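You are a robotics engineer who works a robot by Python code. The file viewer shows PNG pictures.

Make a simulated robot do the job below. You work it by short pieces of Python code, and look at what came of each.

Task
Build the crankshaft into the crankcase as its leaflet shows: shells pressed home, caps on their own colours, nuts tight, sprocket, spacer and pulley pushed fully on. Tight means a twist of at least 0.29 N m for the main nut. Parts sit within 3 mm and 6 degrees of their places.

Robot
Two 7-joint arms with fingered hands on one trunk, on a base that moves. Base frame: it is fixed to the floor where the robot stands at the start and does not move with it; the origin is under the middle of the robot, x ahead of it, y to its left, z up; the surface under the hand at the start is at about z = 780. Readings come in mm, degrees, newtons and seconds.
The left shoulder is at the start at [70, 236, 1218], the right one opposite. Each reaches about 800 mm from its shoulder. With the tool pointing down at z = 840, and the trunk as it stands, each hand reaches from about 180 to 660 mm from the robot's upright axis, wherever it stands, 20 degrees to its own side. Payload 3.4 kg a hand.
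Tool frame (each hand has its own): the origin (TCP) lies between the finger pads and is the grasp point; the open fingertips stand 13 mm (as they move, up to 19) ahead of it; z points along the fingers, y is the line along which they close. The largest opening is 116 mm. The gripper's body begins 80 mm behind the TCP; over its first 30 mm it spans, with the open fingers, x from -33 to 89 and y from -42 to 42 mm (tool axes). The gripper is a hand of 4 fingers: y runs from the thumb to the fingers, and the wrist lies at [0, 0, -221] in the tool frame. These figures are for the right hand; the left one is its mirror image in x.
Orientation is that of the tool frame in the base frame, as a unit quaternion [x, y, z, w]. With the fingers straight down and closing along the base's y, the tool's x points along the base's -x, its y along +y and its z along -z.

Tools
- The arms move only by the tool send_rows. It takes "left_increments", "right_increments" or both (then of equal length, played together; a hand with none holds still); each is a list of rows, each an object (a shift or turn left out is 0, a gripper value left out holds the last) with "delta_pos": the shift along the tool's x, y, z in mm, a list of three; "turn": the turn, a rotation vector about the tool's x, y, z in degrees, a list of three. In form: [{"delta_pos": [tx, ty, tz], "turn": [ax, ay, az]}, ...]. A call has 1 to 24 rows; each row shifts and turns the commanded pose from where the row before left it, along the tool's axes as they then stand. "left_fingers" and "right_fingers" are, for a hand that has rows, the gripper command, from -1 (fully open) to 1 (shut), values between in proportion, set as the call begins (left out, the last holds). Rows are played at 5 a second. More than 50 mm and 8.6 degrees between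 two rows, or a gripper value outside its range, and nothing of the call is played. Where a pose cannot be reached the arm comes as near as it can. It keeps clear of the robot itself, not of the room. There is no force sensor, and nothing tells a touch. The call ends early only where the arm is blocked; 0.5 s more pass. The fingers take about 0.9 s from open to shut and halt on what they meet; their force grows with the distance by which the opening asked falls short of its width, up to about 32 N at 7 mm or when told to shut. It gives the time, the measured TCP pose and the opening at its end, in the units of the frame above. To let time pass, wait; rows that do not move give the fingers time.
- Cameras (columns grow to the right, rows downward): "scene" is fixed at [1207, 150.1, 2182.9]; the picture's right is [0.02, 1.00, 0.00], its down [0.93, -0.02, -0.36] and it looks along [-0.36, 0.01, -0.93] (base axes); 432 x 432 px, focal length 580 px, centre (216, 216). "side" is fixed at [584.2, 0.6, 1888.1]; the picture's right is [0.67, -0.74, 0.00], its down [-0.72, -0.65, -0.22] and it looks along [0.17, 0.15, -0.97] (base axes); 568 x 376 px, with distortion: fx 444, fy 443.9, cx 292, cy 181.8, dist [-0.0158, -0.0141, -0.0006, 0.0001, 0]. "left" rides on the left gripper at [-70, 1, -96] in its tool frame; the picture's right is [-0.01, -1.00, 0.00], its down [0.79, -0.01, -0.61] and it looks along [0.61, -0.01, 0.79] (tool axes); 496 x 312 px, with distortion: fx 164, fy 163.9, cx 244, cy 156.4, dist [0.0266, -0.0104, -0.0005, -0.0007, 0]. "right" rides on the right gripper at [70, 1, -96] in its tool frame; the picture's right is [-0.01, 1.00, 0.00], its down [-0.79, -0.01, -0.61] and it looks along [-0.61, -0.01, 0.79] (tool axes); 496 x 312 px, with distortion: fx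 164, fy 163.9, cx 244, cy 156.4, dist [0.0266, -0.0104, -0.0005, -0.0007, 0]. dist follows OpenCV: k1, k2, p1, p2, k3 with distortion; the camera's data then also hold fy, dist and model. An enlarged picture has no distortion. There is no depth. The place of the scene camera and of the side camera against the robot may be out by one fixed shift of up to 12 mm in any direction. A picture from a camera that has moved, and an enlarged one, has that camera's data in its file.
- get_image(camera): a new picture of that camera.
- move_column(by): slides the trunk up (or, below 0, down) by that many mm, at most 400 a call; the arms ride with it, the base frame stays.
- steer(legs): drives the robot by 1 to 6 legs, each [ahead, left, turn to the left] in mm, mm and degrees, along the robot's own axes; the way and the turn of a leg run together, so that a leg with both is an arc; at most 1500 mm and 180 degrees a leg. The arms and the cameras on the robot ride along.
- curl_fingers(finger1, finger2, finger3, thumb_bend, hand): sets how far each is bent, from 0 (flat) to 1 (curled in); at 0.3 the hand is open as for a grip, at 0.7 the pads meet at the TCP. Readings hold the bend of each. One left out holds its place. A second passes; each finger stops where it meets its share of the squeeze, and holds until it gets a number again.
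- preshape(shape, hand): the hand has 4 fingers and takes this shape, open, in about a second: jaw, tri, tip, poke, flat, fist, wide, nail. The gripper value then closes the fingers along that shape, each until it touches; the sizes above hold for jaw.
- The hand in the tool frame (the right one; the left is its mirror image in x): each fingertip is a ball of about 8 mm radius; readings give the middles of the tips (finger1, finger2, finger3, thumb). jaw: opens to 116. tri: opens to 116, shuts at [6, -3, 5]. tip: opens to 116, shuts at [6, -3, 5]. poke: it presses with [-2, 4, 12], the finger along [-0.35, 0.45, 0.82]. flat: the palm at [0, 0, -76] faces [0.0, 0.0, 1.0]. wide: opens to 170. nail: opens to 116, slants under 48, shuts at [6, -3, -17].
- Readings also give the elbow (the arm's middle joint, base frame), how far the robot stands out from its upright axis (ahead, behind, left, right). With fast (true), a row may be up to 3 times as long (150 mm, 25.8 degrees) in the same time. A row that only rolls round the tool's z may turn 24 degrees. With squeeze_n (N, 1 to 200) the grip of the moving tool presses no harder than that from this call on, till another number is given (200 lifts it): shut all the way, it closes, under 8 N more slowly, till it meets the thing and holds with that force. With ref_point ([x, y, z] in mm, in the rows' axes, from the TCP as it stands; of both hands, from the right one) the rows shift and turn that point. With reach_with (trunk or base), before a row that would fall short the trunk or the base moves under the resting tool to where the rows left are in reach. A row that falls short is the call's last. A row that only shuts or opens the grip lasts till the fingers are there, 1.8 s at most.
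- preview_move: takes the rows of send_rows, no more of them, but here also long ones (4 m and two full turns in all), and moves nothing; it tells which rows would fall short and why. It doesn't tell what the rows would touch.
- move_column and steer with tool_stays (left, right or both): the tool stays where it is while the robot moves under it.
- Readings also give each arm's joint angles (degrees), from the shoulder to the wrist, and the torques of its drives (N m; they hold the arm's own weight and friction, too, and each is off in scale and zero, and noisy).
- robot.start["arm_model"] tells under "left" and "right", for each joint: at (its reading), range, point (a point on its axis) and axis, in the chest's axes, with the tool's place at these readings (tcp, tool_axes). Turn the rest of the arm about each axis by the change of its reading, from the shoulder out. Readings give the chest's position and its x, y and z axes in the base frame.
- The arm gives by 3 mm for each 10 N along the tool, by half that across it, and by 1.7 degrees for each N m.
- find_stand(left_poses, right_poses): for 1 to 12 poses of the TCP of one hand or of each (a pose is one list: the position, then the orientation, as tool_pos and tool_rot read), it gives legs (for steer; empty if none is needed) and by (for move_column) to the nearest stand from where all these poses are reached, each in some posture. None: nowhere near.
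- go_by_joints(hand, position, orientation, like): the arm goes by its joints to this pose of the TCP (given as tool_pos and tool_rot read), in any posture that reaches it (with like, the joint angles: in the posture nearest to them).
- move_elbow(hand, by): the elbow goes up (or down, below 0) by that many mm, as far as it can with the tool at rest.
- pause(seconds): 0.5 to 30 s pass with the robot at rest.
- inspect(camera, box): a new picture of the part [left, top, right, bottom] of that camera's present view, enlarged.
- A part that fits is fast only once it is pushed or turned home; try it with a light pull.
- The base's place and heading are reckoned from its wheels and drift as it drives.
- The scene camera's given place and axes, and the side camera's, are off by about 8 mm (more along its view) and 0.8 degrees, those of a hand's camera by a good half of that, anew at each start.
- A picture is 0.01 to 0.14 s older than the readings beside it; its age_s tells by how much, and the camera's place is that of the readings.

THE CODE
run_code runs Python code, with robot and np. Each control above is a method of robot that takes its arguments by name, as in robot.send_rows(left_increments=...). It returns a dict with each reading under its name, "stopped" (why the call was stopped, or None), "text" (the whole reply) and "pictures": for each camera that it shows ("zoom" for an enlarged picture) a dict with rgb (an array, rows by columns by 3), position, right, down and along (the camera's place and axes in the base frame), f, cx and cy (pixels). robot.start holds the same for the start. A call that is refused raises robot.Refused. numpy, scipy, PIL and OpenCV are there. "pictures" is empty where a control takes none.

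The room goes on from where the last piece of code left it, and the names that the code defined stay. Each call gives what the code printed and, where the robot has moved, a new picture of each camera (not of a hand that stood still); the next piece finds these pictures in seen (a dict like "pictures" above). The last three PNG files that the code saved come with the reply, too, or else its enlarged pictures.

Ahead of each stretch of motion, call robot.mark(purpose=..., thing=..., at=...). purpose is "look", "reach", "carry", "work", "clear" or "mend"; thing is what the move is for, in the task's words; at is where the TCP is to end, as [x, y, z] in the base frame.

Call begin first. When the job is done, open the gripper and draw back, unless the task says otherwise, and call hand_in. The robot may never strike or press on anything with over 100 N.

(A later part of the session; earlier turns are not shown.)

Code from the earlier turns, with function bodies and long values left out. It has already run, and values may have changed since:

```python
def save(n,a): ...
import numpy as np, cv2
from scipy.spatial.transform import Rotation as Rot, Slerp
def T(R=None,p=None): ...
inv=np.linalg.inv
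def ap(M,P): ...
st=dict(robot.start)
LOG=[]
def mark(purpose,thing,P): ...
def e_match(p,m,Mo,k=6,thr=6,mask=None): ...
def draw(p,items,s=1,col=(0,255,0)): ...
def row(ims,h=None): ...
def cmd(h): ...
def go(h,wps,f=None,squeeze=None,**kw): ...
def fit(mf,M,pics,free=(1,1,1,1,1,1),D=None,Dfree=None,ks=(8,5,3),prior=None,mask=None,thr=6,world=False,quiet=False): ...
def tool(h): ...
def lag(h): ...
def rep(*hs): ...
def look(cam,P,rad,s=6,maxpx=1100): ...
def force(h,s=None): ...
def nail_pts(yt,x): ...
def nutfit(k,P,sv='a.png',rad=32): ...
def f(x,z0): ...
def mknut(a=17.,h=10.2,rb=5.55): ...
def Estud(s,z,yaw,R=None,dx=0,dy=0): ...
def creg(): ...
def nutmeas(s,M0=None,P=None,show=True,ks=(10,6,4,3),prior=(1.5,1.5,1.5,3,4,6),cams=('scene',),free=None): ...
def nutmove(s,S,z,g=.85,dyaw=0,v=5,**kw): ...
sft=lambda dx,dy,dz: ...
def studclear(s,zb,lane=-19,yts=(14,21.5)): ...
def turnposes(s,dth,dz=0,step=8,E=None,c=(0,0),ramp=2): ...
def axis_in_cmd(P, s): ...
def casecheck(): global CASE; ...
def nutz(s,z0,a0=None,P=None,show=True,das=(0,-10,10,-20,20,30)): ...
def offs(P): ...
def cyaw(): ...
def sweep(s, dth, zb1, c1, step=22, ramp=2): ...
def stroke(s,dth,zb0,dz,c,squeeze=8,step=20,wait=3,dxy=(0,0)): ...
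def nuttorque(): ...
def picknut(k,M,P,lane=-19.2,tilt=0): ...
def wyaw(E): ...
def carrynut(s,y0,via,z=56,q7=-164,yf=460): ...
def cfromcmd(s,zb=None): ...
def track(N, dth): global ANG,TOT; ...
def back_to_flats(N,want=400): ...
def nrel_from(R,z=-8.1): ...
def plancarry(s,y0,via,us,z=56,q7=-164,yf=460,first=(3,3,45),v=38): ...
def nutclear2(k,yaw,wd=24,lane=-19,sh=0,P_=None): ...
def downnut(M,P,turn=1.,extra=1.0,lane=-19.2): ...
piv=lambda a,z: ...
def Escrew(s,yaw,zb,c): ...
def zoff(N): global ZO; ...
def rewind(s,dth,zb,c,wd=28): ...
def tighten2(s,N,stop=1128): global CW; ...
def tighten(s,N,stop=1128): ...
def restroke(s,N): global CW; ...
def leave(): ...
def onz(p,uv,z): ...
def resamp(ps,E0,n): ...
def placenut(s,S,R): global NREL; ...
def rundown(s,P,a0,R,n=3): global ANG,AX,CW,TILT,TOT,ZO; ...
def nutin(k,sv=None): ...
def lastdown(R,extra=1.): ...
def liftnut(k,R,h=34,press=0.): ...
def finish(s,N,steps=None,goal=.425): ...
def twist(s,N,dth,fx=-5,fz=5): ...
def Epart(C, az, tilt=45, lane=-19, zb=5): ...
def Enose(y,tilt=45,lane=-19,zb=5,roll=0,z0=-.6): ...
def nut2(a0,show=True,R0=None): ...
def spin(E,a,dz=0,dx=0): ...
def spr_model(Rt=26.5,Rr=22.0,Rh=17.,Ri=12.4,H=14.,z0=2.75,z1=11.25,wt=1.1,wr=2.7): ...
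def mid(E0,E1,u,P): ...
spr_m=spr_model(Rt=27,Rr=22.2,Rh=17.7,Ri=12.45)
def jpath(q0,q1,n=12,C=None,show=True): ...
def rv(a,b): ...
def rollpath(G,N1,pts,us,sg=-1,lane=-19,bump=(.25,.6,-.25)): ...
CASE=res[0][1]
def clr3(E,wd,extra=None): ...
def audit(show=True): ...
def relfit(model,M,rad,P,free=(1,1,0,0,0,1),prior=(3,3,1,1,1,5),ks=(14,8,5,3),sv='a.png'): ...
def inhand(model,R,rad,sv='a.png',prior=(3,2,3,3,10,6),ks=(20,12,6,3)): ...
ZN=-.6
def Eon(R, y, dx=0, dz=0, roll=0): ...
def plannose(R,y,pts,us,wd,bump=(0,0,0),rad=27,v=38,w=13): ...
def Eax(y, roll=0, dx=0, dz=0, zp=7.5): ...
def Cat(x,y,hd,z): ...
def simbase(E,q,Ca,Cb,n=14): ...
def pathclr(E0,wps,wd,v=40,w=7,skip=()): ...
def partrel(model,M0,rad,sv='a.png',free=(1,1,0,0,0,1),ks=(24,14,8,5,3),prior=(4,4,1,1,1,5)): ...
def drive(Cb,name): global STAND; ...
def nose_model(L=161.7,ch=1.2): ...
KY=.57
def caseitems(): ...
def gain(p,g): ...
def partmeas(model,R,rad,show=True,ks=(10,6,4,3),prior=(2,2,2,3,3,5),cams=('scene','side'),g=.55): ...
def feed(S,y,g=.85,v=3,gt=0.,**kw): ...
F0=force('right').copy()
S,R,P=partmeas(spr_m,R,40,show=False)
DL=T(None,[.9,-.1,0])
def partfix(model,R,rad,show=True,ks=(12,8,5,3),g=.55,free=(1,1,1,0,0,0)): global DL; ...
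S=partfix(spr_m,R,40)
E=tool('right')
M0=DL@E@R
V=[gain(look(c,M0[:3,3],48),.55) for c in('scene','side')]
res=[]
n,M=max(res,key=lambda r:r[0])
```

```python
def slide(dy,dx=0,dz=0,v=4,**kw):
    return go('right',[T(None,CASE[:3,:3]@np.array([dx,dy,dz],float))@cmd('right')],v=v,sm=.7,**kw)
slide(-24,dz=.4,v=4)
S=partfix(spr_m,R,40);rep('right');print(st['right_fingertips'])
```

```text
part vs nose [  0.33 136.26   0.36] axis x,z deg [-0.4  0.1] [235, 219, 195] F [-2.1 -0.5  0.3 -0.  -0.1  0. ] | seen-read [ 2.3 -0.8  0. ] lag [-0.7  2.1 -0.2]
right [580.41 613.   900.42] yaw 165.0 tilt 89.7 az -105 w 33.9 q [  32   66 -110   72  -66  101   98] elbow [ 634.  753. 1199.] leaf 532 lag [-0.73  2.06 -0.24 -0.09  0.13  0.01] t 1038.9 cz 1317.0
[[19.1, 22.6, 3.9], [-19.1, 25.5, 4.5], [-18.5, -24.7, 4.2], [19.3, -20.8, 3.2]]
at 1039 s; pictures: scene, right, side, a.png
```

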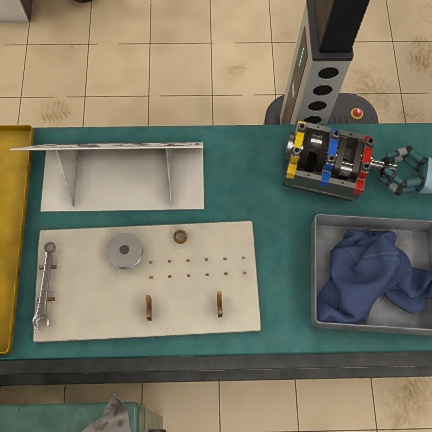

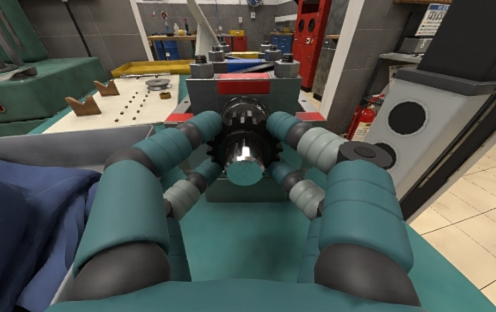

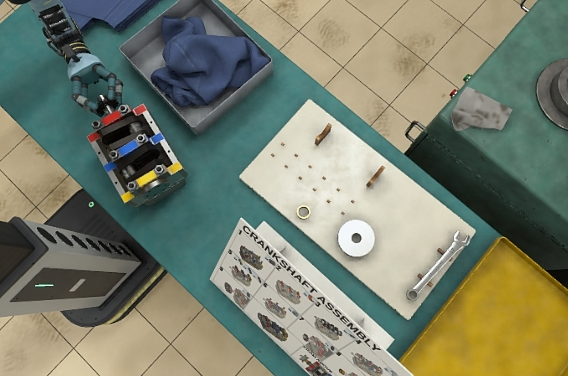

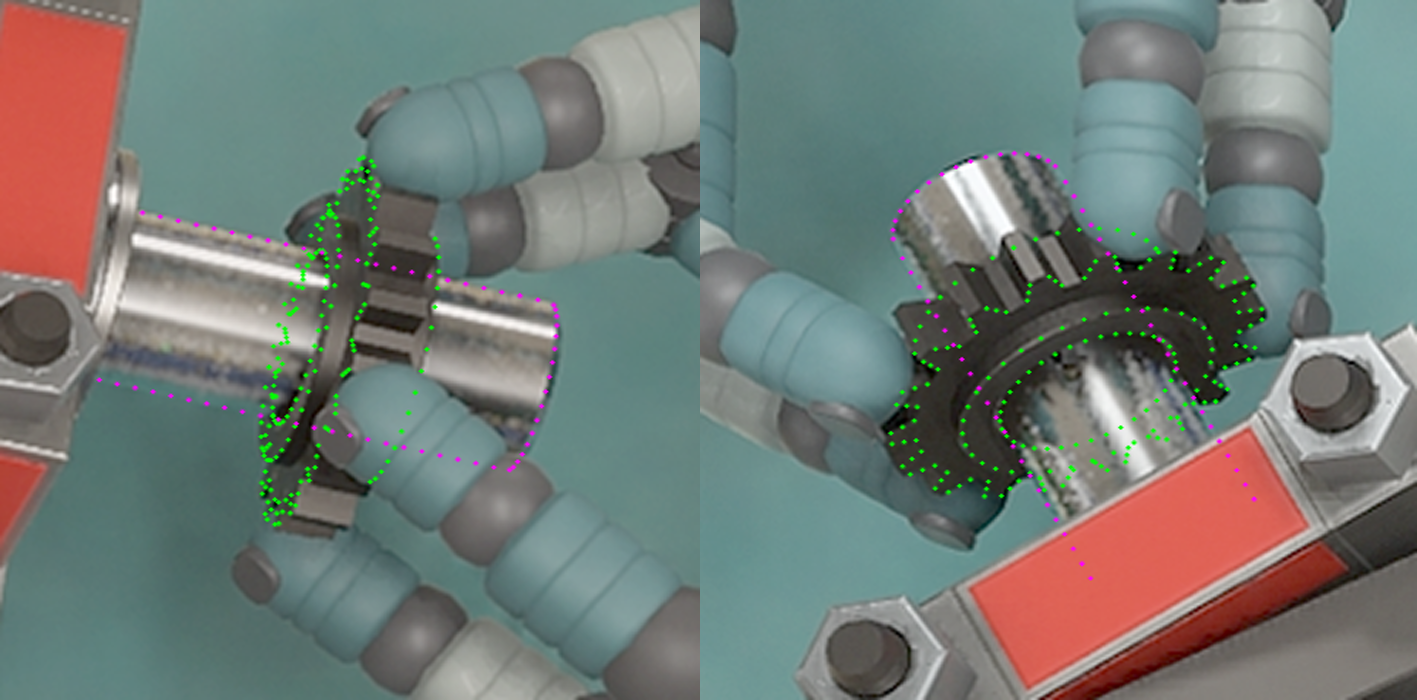

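```python
slide(-24.5,v=4)
S=partfix(spr_m,R,40);rep('right');print(st['right_fingertips'])
```

```text
part vs nose [ -0.03 111.75   0.96] axis x,z deg [-0.5  0.1] [210, 151, 203] F [-0.7 -0.2 -1.1 -0.1  0.2  0.1] | seen-read [ 1.3 -0.3 -0.6] lag [0.5 1.4 0. ]
right [574.66 588.89 901.69] yaw 165.1 tilt 89.7 az -105 w 33.9 q [  30   68 -110   76  -66   98   99] elbow [ 637.  745. 1202.] leaf 508 lag [ 0.54  1.39  0.03  0.    0.11 -0.02] t 1041.0 cz 1317.0
[[19.1, 22.6, 3.9], [-19.1, 25.5, 4.5], [-18.5, -24.7, 4.2], [19.3, -20.8, 3.2]]
at 1041 s; pictures: scene, right, side, a.png
```

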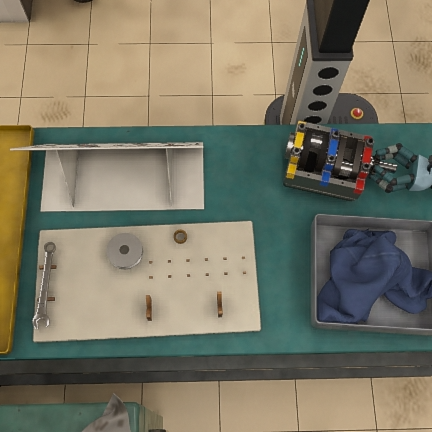

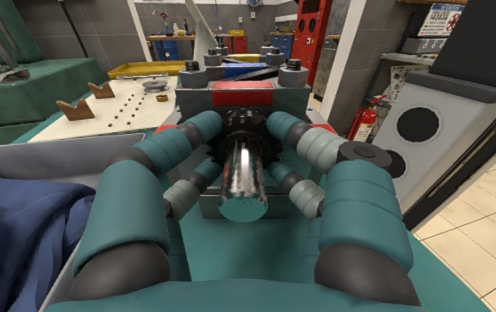

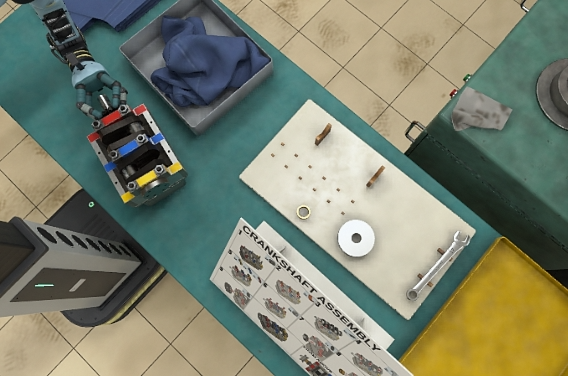

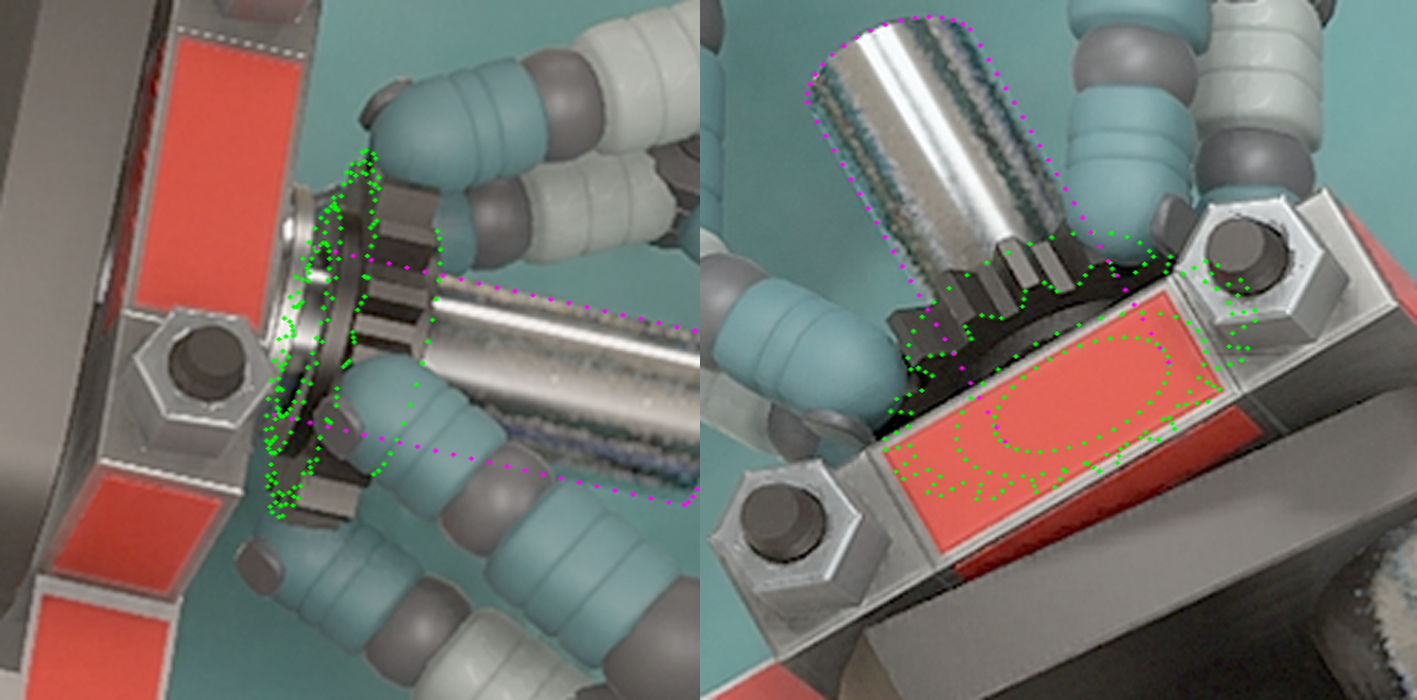

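```python
mark('work','sprocket',Eax(108.3,zp=5.9)[:3,3])
slide(-5.5,dz=-.3,v=1.5)
S=partfix(spr_m,R,40);rep('right');print(st['right_fingertips']);print('tool y',(inv(CASE)@tool('right'))[:3,3].round(2));casecheck()
v=gain(look('scene',ap(CASE,[0,105,0]),30),.55);save('b.png',row([draw(v,[],2)],900))
```

```text
part vs nose [ -0.18 107.57   1.89] axis x,z deg [-0.5  0.2] [199, 167, 195] F [-0.9 -0.2  2.3 -0.   0.1  0.1] | seen-read [1.6 0.3 0.8] lag [ 0.4  1.6 -0.6]
right [573.18 584.26 901.23] yaw 165.1 tilt 89.5 az -105 w 33.9 q [  30   68 -110   76  -67   97   99] elbow [ 638.  744. 1201.] leaf 504 lag [ 0.37  1.63 -0.62 -0.01 -0.01 -0.01] t 1042.7 cz 1317.5
[[19.1, 22.6, 3.9], [-19.1, 25.5, 4.5], [-18.5, -24.7, 4.2], [19.3, -20.8, 3.2]]
tool y [ -1.78 112.71   1.14]
case moved [ 0.01  0.01 -0.01]
at 1043 s; pictures: scene, right, side, a.png, b.png
```

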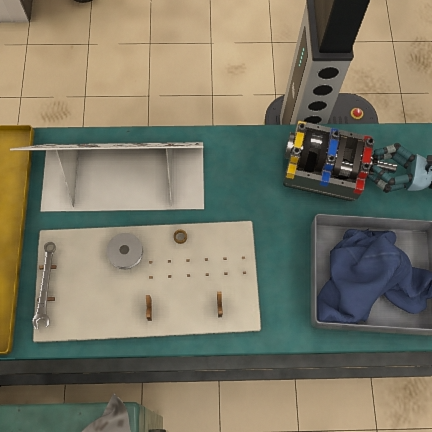

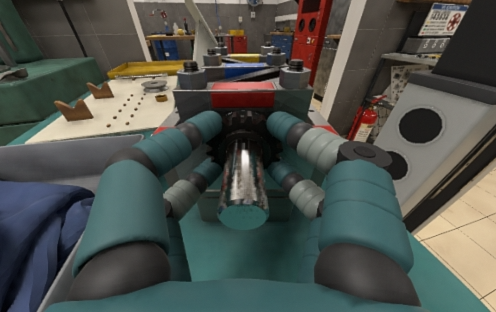

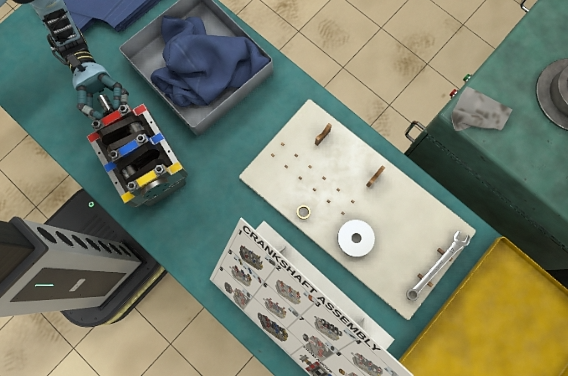

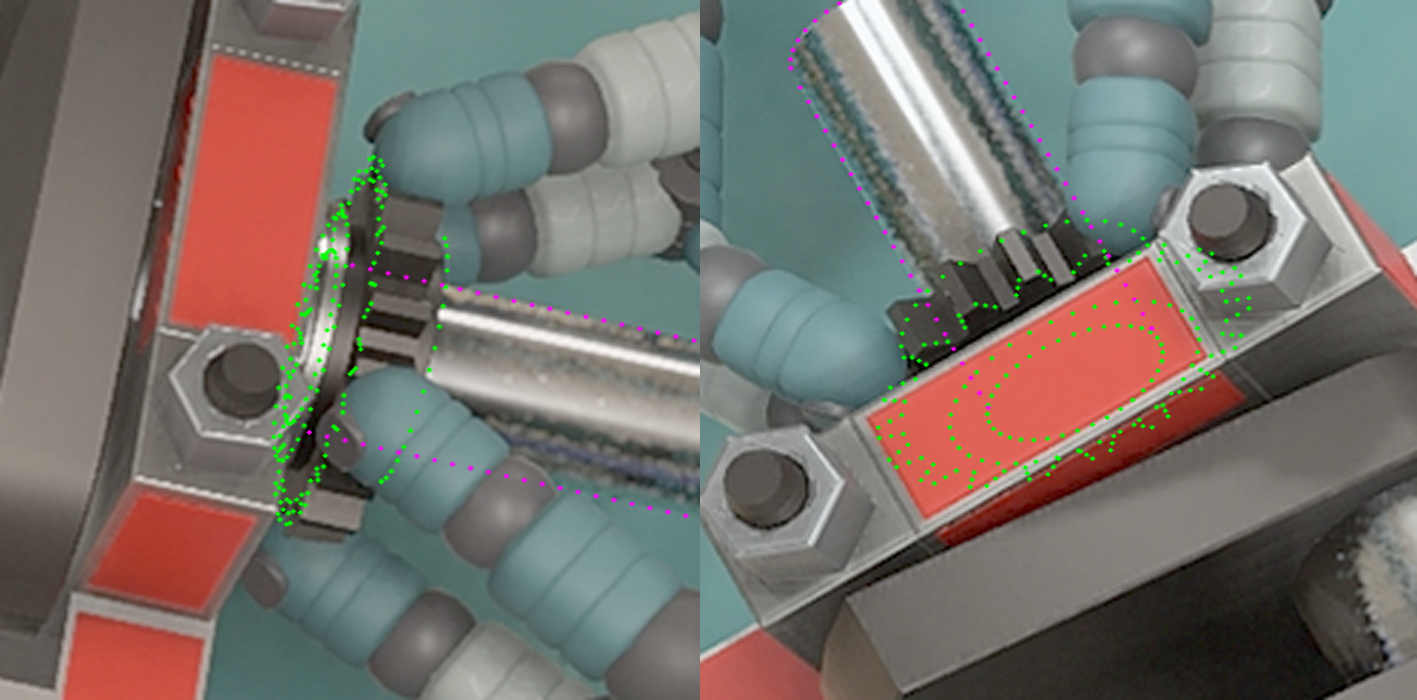

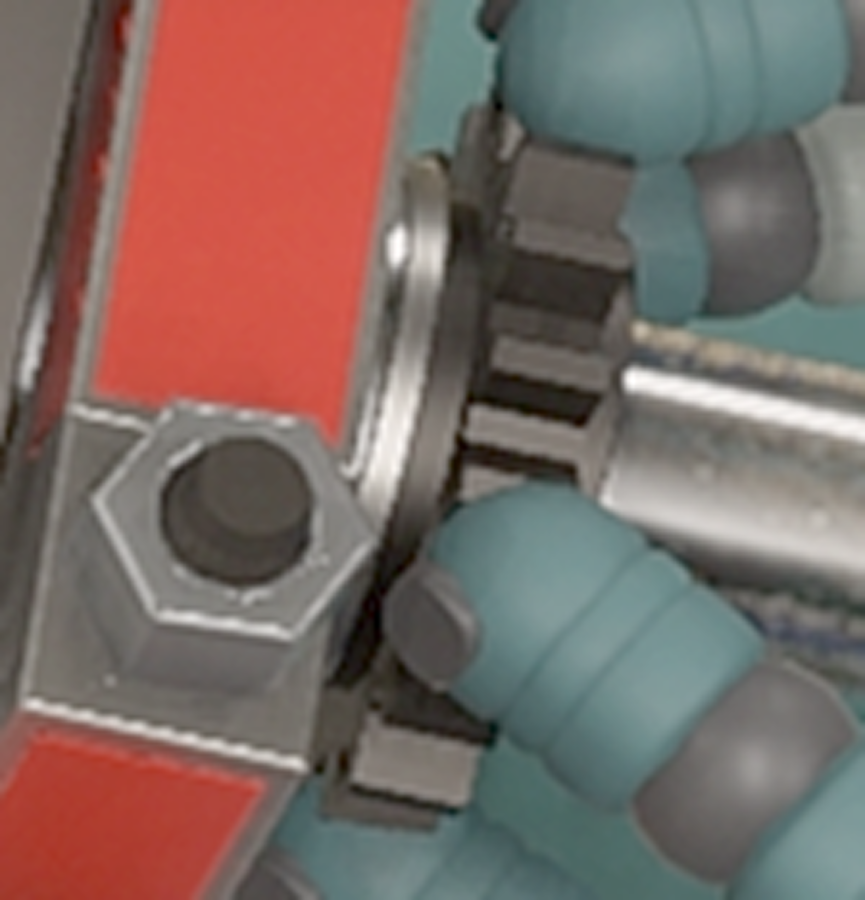

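```python
slide(-2.5,v=1.2)
S=partfix(spr_m,R,40,show=False);rep('right');print(st['right_fingertips']);print('tool y',(inv(CASE)@tool('right'))[:3,3].round(2));K=audit(False)
v=gain(look('scene',ap(CASE,[0,105,0]),30),.55);save('b.png',row([draw(v,[],2)],900))
```

```text
part vs nose [  0.56 107.26   3.75] axis x,z deg [-0.5  0.3] [204, 172, 207] F [ 1.4 -2.4  6.7 -0.1  0.1  0.1] | seen-read [2.  0.2 2.7] lag [ 0.3  1.3 -2.9]
right [573.46 583.93 901.21] yaw 165.2 tilt 89.5 az -105 w 33.9 q [  30   68 -110   77  -67   97   99] elbow [ 637.  741. 1204.] leaf 503 lag [ 0.33  1.27 -2.87 -0.   -0.08 -0.08] t 1044.0 cz 1317.2
[[19.1, 22.6, 3.9], [-19.1, 25.5, 4.5], [-18.5, -24.7, 4.2], [19.3, -20.8, 3.2]]
tool y [ -1.45 112.45   1.12]
case moved [-0.01 -0.01  0.  ]
crank [ 0.    0.18 -0.6   0.    0.31  0.  ]
cap y [-0.44  0.19 -0.46 -0.69]; cap b [-0.42 -0.26 -0.33 -0.02]; cap r [ 0.45 -0.8  -0.23  0.03]; 
b+ z 35.5 turned -7.0; b- z 35.7 turned 0.5; y- z 35.7 turned 1.4; y+ z 35.4 turned 1.1; r- z 35.7 turned 1.4; r+ z 35.6 turned 1.4; [545.8 474.9 900.1] -15.0
at 1044 s; pictures: scene, right, side, b.png
```

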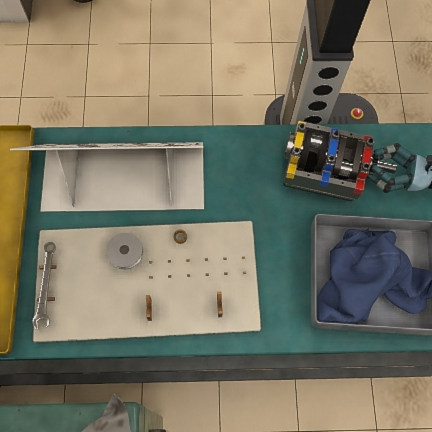

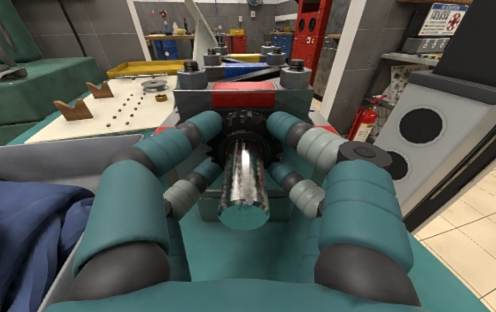

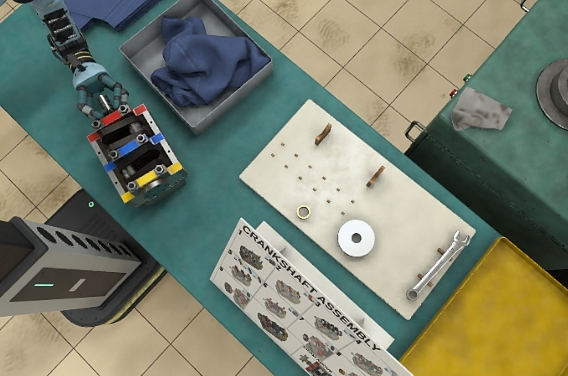

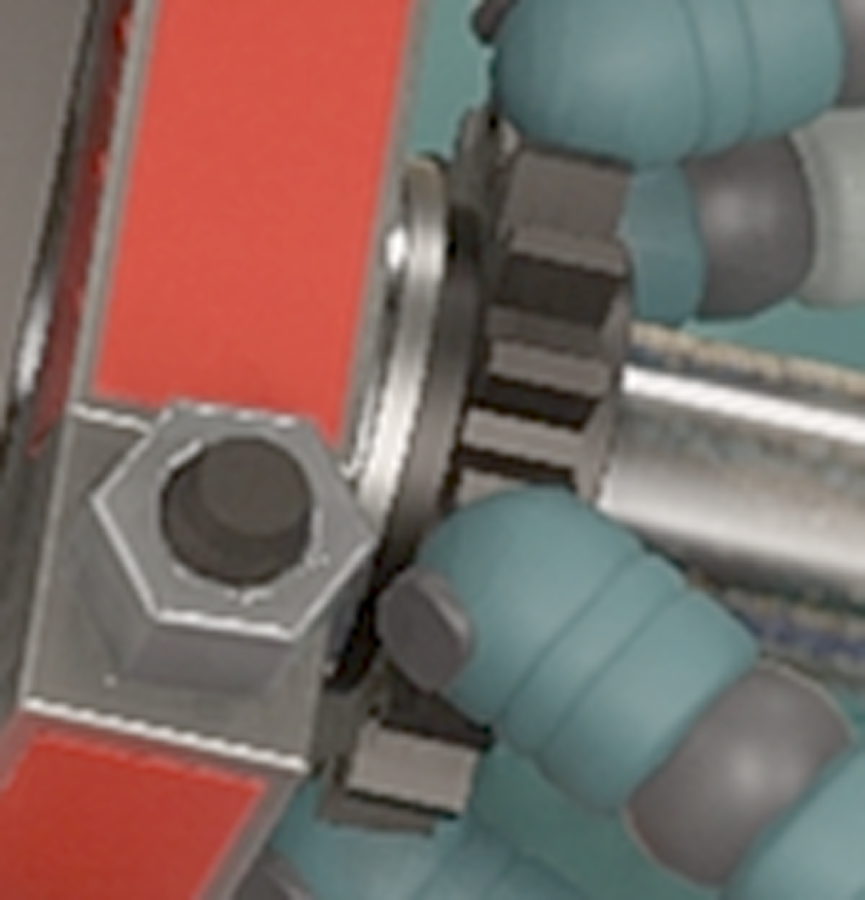

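```python
Vref=gain(look('scene',ap(CASE,[0,105,0]),30),.55)
slide(4.8,v=1.6)
rep('right');print(st['right_fingertips'],(force('right')-F0).round(1));print('tool y',(inv(CASE)@tool('right'))[:3,3].round(2))
v=gain(look('scene',ap(CASE,[0,105,0]),30),.55);save('b.png',row([draw(Vref,[],2),draw(v,[],2)],800))
```

```text
right [574.23 585.41 900.99] yaw 165.0 tilt 89.7 az -105 w 33.9 q [  30   68 -110   76  -67   97   99] elbow [ 637.  745. 1201.] leaf 505 lag [ 0.14  0.91  0.31 -0.04  0.14  0.04] t 1045.5 cz 1317.2
[[19.1, 22.6, 3.9], [-19.1, 25.5, 4.5], [-18.5, -24.7, 4.2], [19.3, -20.8, 3.2]] [-3.8  0.3 -2.4  0.   0.4  0. ]
tool y [ -1.08 114.09   0.9 ]
at 1045 s; pictures: scene, right, side, b.png
```

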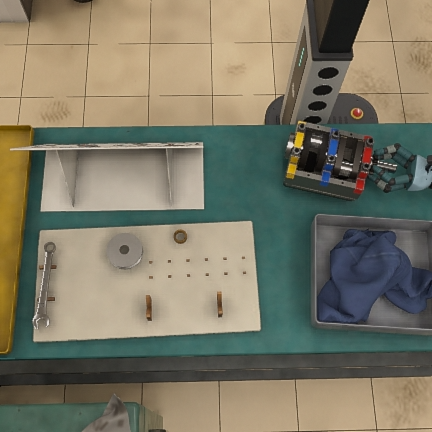

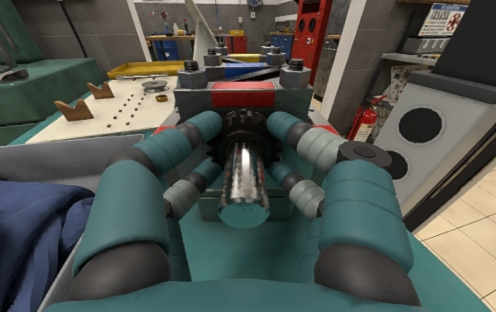

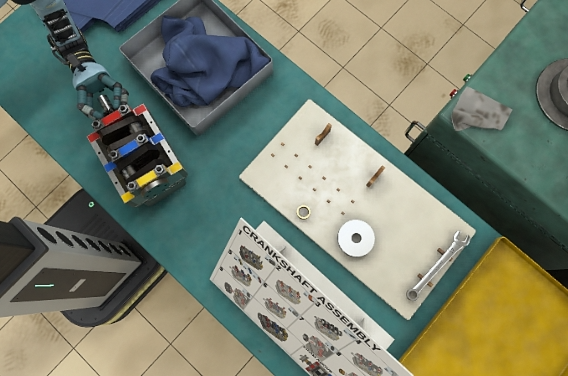

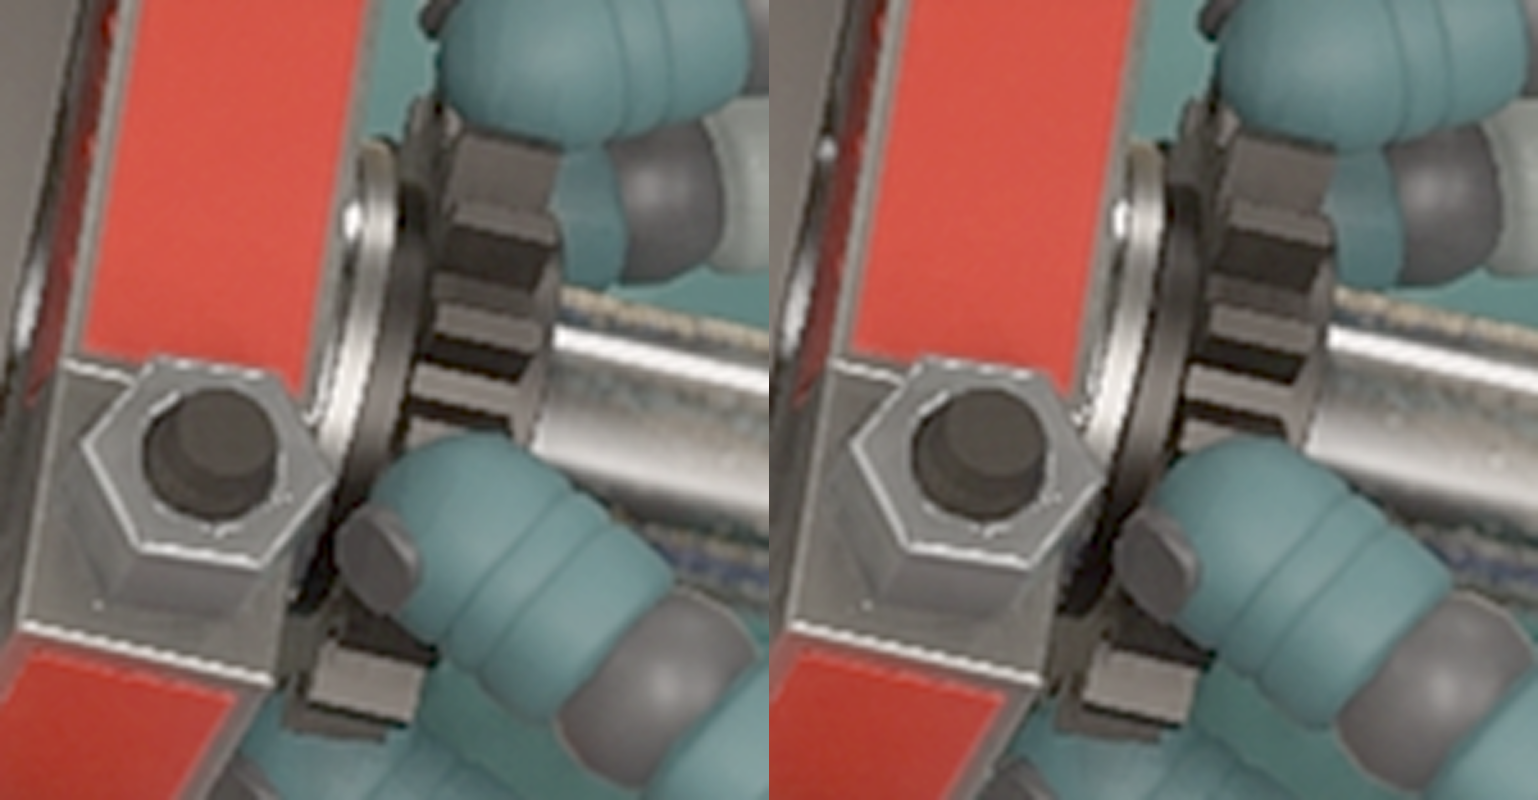

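```python
slide(2.2,v=1.2)
rep('right');print(st['right_fingertips'],(force('right')-F0).round(1));print('tool y',(inv(CASE)@tool('right'))[:3,3].round(2))
v=gain(look('scene',ap(CASE,[0,105,0]),30),.55);save('b.png',row([draw(Vref,[],2),draw(v,[],2)],800))
```

```text
right [574.89 587.33 900.58] yaw 165.0 tilt 89.6 az -105 w 34.2 q [  30   68 -110   76  -67   98   99] elbow [ 635.  743. 1202.] leaf 507 lag [-0.27  0.77  0.48 -0.08  0.02 -0.  ] t 1046.8 cz 1317.2
[[19.1, 22.6, 3.9], [-19.1, 25.5, 4.5], [-18.5, -24.7, 4.2], [19.3, -20.8, 3.2]] [-2.8  0.7 -2.2 -0.1  0.   0.1]
tool y [ -0.94 116.12   0.49]
at 1047 s; pictures: scene, right, side, b.png
```

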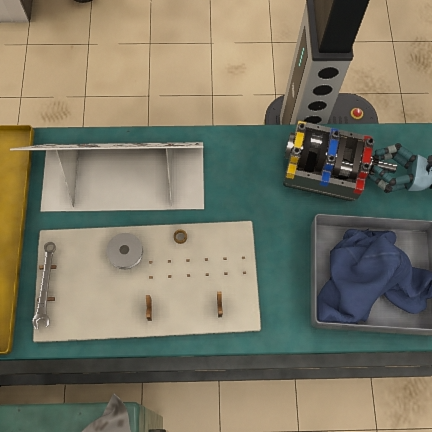

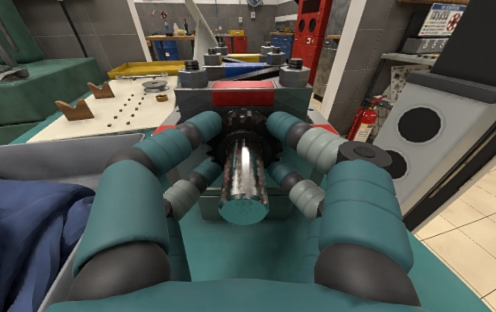

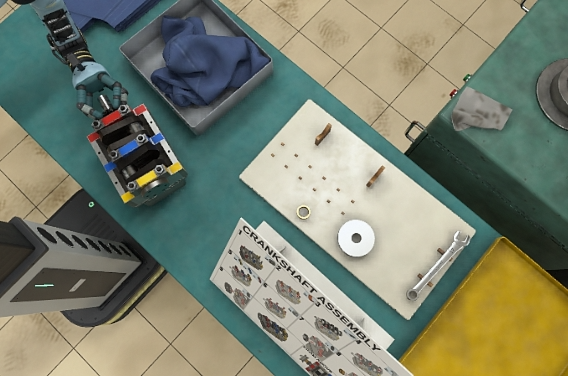

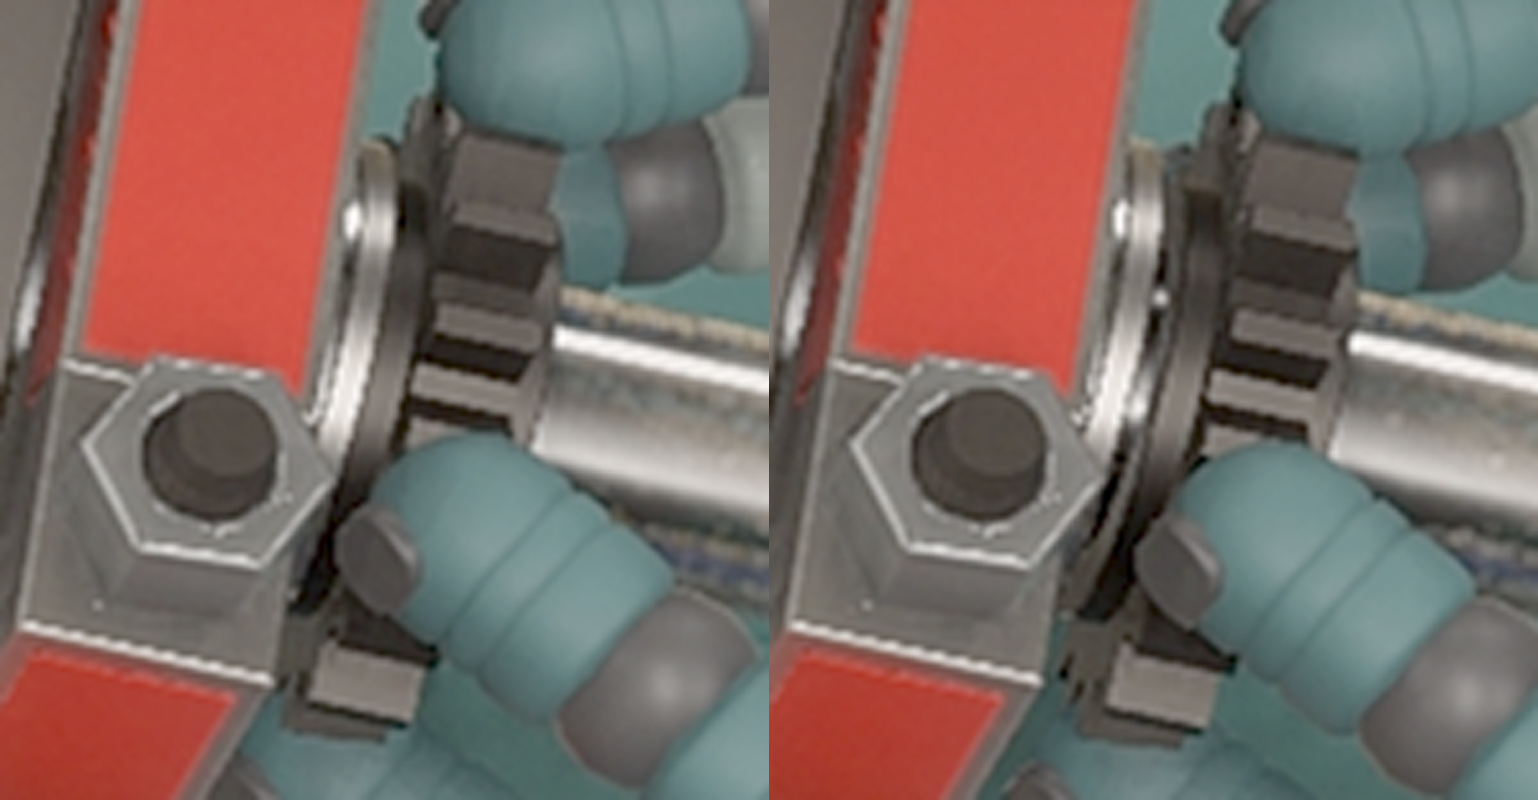

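```python
import os,glob
print(sorted([(os.path.getmtime(f),f,os.path.getsize(f)) for f in glob.glob('*.png')])[:60])
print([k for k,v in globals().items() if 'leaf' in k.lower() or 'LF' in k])
r=robot.inspect(camera='side',box=[190,210,430,376]);from PIL import Image
Image.fromarray(r['pictures']['zoom']['rgb']).save('a.png')
```

```text
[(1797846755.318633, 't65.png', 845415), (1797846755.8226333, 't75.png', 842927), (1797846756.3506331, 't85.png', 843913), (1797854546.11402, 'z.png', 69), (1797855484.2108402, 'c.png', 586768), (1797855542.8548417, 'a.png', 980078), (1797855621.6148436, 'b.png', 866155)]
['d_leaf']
at 1047 s; pictures: a.png
```

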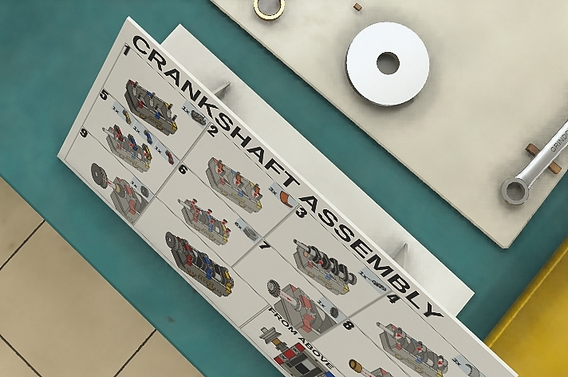

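```python
import cv2
ims=[]
for cx,cy in((317,343),(240,294),(274,325)):
    r=robot.inspect(camera='side',box=[cx-36,min(cy-24,327),cx+36,min(cy+24,375)]);im=r['pictures']['zoom']['rgb']
    im=cv2.resize(im,None,fx=1.6,fy=1.6,interpolation=cv2.INTER_CUBIC);ims.append(im)
for n,im in zip('abc',ims): Image.fromarray(im).save(n+'.png')
```

```text
at 1047 s; pictures: a.png, b.png, c.png
```

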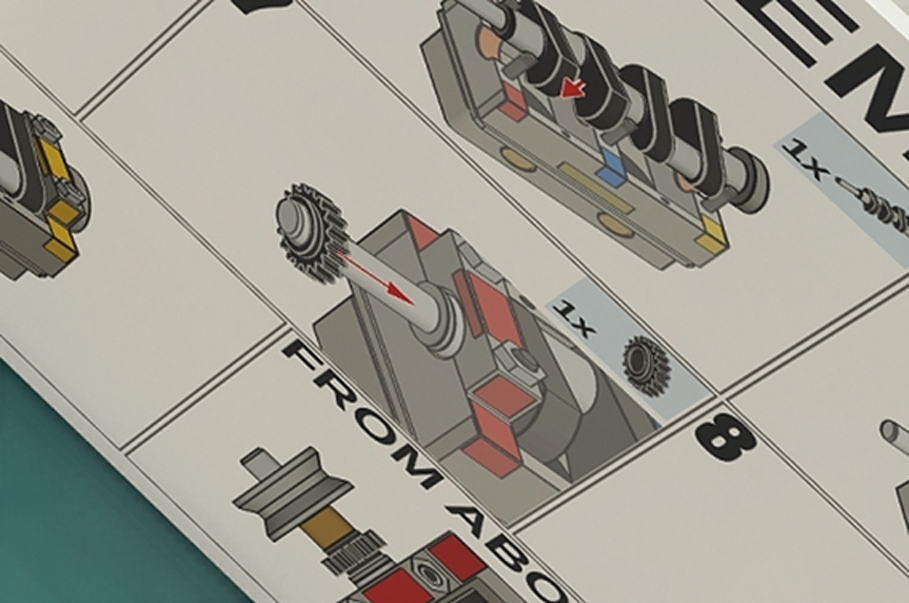

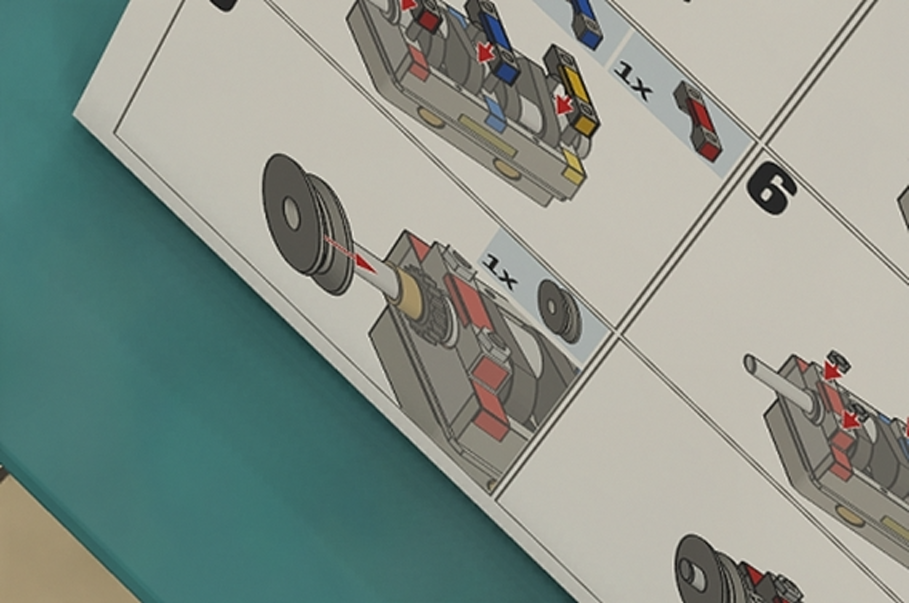

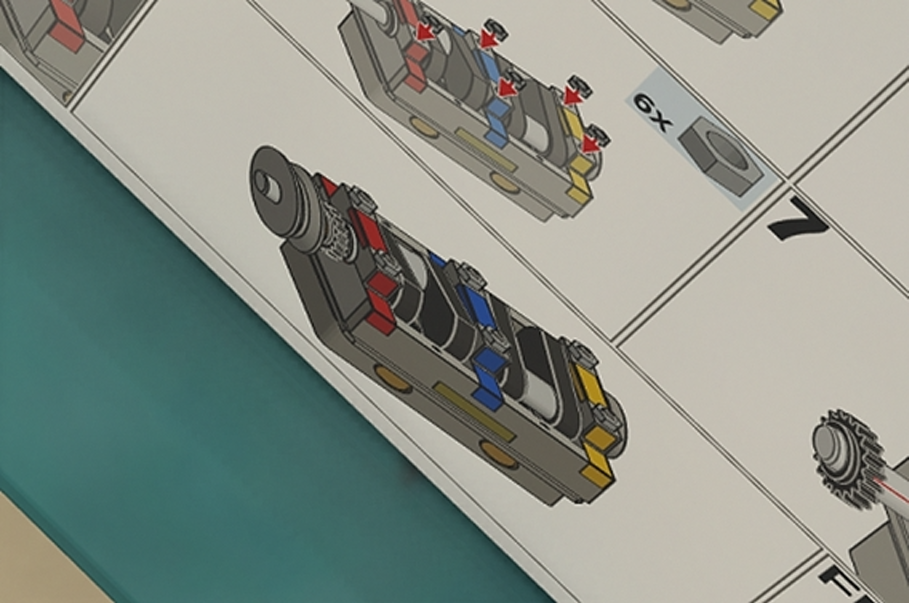

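```python
print(len(LOG),type(LOG[0]),[type(x) for x in LOG[5]],list(LOG[5][2].keys()))
for i,l in enumerate(LOG):
    s=l[2]
    if s['clock']>260: break
    if 'cmd' not in s: continue
    out=[]
    for h in('left','right'):
        E=T(Rot.from_quat(s[h+'_tool_rot']).as_matrix(),s[h+'_tool_pos']);d=(inv(s['cmd'][h])@E)[:3,3]
        if abs(d[2])>1.6: out.append((h,np.round(E[:3,3]).tolist(),d.round(1).tolist(),s[h+'_grip_width']))
    if out: print(i,l[0],round(s['clock'],1),out)
```

```text
460 <class 'tuple'> [<class 'str'>, <class 'str'>, <class 'dict'>] ['stopped', 'clock', 'left_tool_pos', 'left_tool_rot', 'left_grip_width', 'left_shape', 'left_bend', 'left_fingertips', 'left_joint angles', 'left_joint torques', 'left_elbow', 'right_tool_pos', 'right_tool_rot', 'right_grip_width', 'right_shape', 'right_bend', 'right_fingertips', 'right_joint angles', 'right_joint torques', 'right_elbow', 'trunk travel left (down, up)', 'robot x, y, heading', 'stands out', 'chest position', 'chest axes', "right joints allow a turn about the tool's z of", 'cmd']
7  20.0 [('right', [843.0, -29.0, 909.0], [-2.5, -0.4, -2.6], 29.2)]
16  38.7 [('right', [556.0, 552.0, 965.0], [0.3, -2.3, 4.1], 15.9)]
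17  40.3 [('right', [560.0, 549.0, 912.0], [0.2, -0.3, -2.7], 16.0)]
18  41.6 [('right', [561.0, 550.0, 911.0], [1.7, -0.7, -2.7], 23.8)]
20  45.8 [('right', [554.0, 550.0, 920.0], [-2.2, 0.1, -6.0], 0.0)]
21  47.2 [('right', [556.0, 552.0, 919.0], [-3.4, -2.3, -5.1], 0.0)]
22  48.7 [('right', [558.0, 551.0, 920.0], [-4.2, -1.5, -5.7], 0.0)]
28  61.6 [('right', [540.0, 553.0, 895.0], [0.2, 0.7, -5.3], 0.0)]
29  62.8 [('right', [539.0, 551.0, 893.0], [-0.0, 2.2, -8.3], 0.0)]
45  101.6 [('right', [869.0, -164.0, 1074.0], [-0.4, -1.0, 2.3], 22.2)]
52  116.6 [('right', [873.0, -190.0, 816.0], [-0.0, 0.0, -4.6], 6.0)]
53  118.1 [('right', [874.0, -191.0, 816.0], [1.1, -1.1, -3.7], 25.8)]
56  123.3 [('right', [877.0, -153.0, 824.0], [-3.5, 0.2, -1.7], 22.0)]
62  135.3 [('right', [532.0, 383.0, 921.0], [1.0, 0.9, -1.6], 12.8)]
71  146.1 [('right', [512.0, 386.0, 1000.0], [1.3, 1.4, 4.8], 0.0)]
74  153.3 [('right', [526.0, 474.0, 891.0], [0.3, -3.5, -6.1], 0.0)]
75  154.6 [('right', [526.0, 474.0, 891.0], [-0.3, -2.9, -8.2], 0.0)]
76  157.0 [('right', [528.0, 471.0, 1003.0], [2.6, -1.0, 1.8], 0.0)]
77 to crank 161.8 [('right', [897.0, 116.0, 884.0], [2.3, 1.7, -2.2], 115.4)]
80  165.8 [('right', [898.0, 119.0, 858.0], [-0.1, 0.7, 12.7], 95.4)]
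81  167.1 [('left', [27.0, 574.0, 1167.0], [2.9, 3.5, 2.3], 115.9), ('right', [890.0, 119.0, 888.0], [-0.5, 8.6, -11.1], 22.0)]
88  183.1 [('left', [36.0, 575.0, 1172.0], [-1.0, -5.4, -2.1], 115.9), ('right', [900.0, 118.0, 860.0], [0.1, -0.9, 3.2], 98.8)]
90 carry crank 191.4 [('right', [545.0, 471.0, 980.0], [-2.4, 0.2, 2.0], 98.9)]
91  192.7 [('right', [543.0, 468.0, 940.0], [-1.4, 0.4, 3.3], 98.9)]
92  194.3 [('right', [543.0, 468.0, 918.0], [-2.8, 0.6, 2.8], 98.9)]
94  196.6 [('right', [546.0, 466.0, 911.0], [-0.8, -1.1, -5.3], 98.9)]
95 ease 198.3 [('right', [541.0, 468.0, 921.0], [-2.1, 3.6, -10.7], 98.9)]
98  204.7 [('right', [547.0, 465.0, 952.0], [1.3, -3.2, -6.7], 30.4)]
103  213.7 [('right', [767.0, 82.0, 808.0], [-0.5, 1.1, -2.2], 22.1)]
120  245.1 [('right', [790.0, -176.0, 811.0], [-0.9, -2.1, 2.1], 21.4)]
121  245.6 [('right', [790.0, -176.0, 813.0], [-1.1, -2.1, 1.6], 21.4)]
at 1047 s; pictures: none, as the robot has not moved
```

```python
slide(-10.6,v=2.2)
rep('right');print(st['right_fingertips'],(force('right')-F0).round(1));print('tool y',(inv(CASE)@tool('right'))[:3,3].round(2))
casecheck();print('tool y',(inv(CASE)@tool('right'))[:3,3].round(2))
v=gain(look('scene',ap(CASE,[0,105,0]),30),.55);save('b.png',row([draw(Vref,[],2),draw(v,[],2)],800))
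```

```text
right [572.69 584.33 900.41] yaw 165.2 tilt 89.5 az -105 w 34.1 q [  32   68 -114   77  -66   96   99] elbow [ 640.  748. 1205.] leaf 504 lag [-0.49  2.11 -6.66 -0.01 -0.07 -0.09] t 1048.7 cz 1317.1
[[19.2, 21.6, 2.9], [-19.7, 25.0, 3.5], [-18.5, -24.7, 4.2], [19.3, -20.8, 3.2]] [-3.6  0.3 13.  -0.1  0.5  0. ]
tool y [ -2.29 112.66   0.33]
case moved [-0.01 -0.01  0.  ]
tool y [ -2.28 112.67   0.33]
at 1049 s; pictures: scene, right, side, b.png
```

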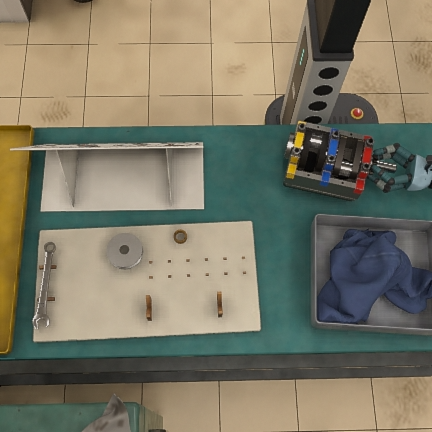

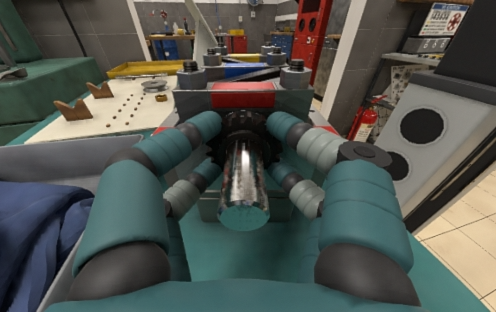

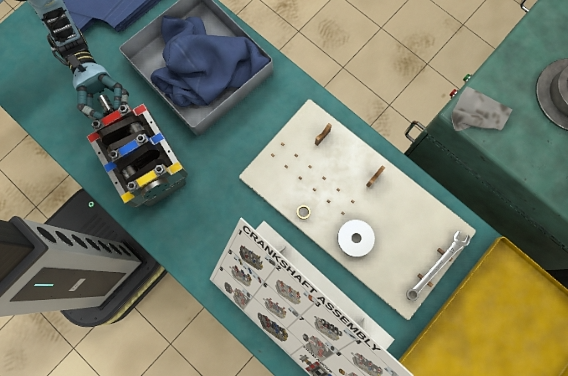

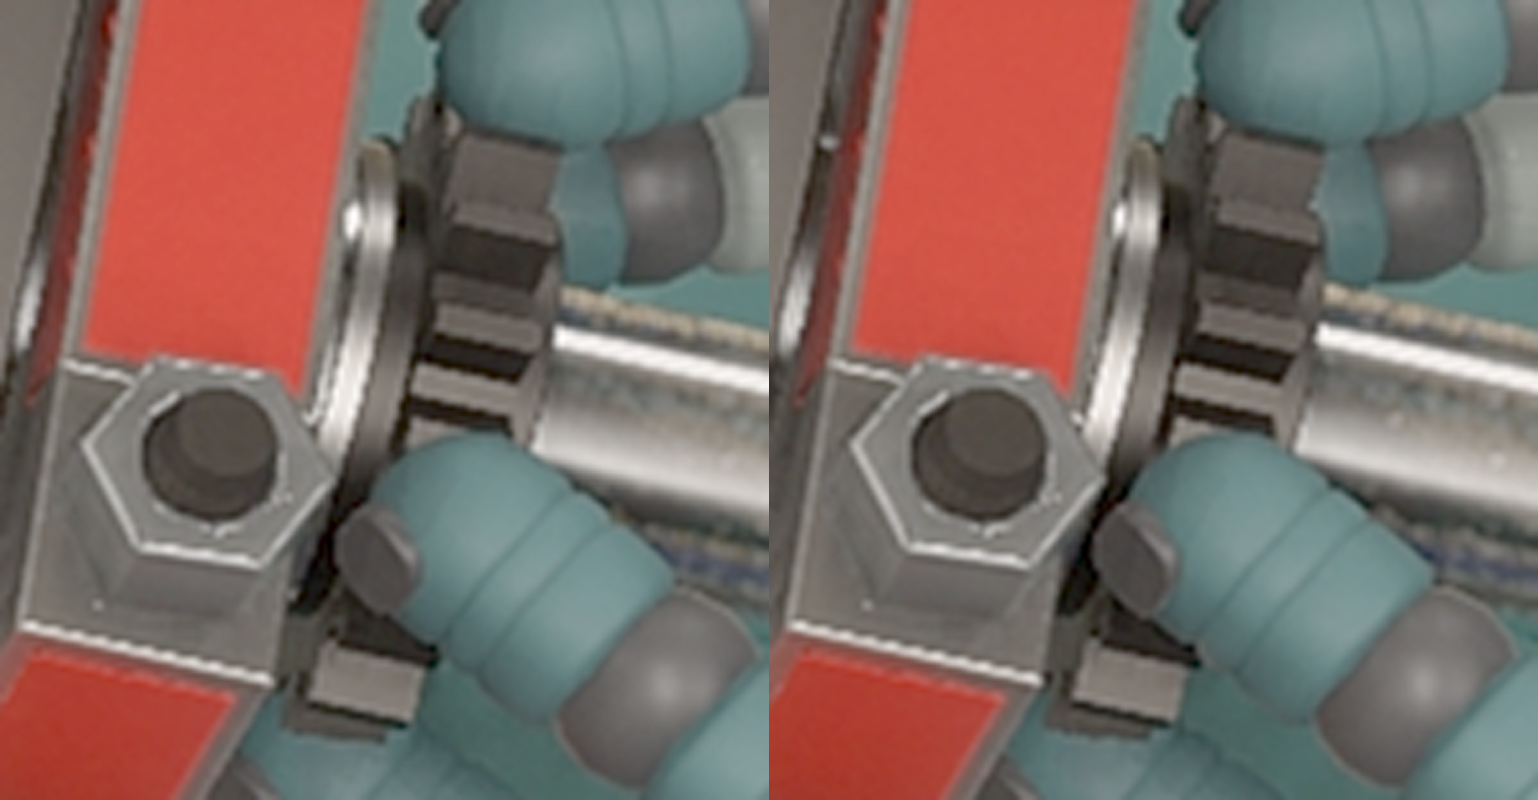

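```python
slide(-3.2,v=1.6)
rep('right');print(st['right_fingertips'],(force('right')-F0).round(1));print('tool y',(inv(CASE)@tool('right'))[:3,3].round(2))
casecheck();print('tool y',(inv(CASE)@tool('right'))[:3,3].round(2),'cmd',(inv(CASE)@cmd('right'))[:3,3].round(2))
V2=gain(look('scene',ap(CASE,[0,105,0]),30),.55);save('b.png',row([draw(v,[],2),draw(V2,[],2)],800))
```

```text
right [572.57 583.88 900.24] yaw 165.2 tilt 89.6 az -105 w 34.3 q [  32   68 -114   77  -66   95   99] elbow [ 637.  749. 1203.] leaf 503 lag [-0.68  2.11 -9.38 -0.04  0.07 -0.11] t 1049.7 cz 1317.7
[[19.2, 21.6, 2.9], [-19.7, 25.0, 3.5], [-18.5, -24.7, 4.2], [20.4, -21.3, 3.1]] [-5.5  0.4 18.2 -0.   0.   0.1]
tool y [ -2.27 112.2    0.16]
case moved [ 0.01 -0.01 -0.  ]
tool y [ -2.29 112.21   0.16] cmd [ -0.17 102.82   0.76]
at 1050 s; pictures: scene, side, b.png
```

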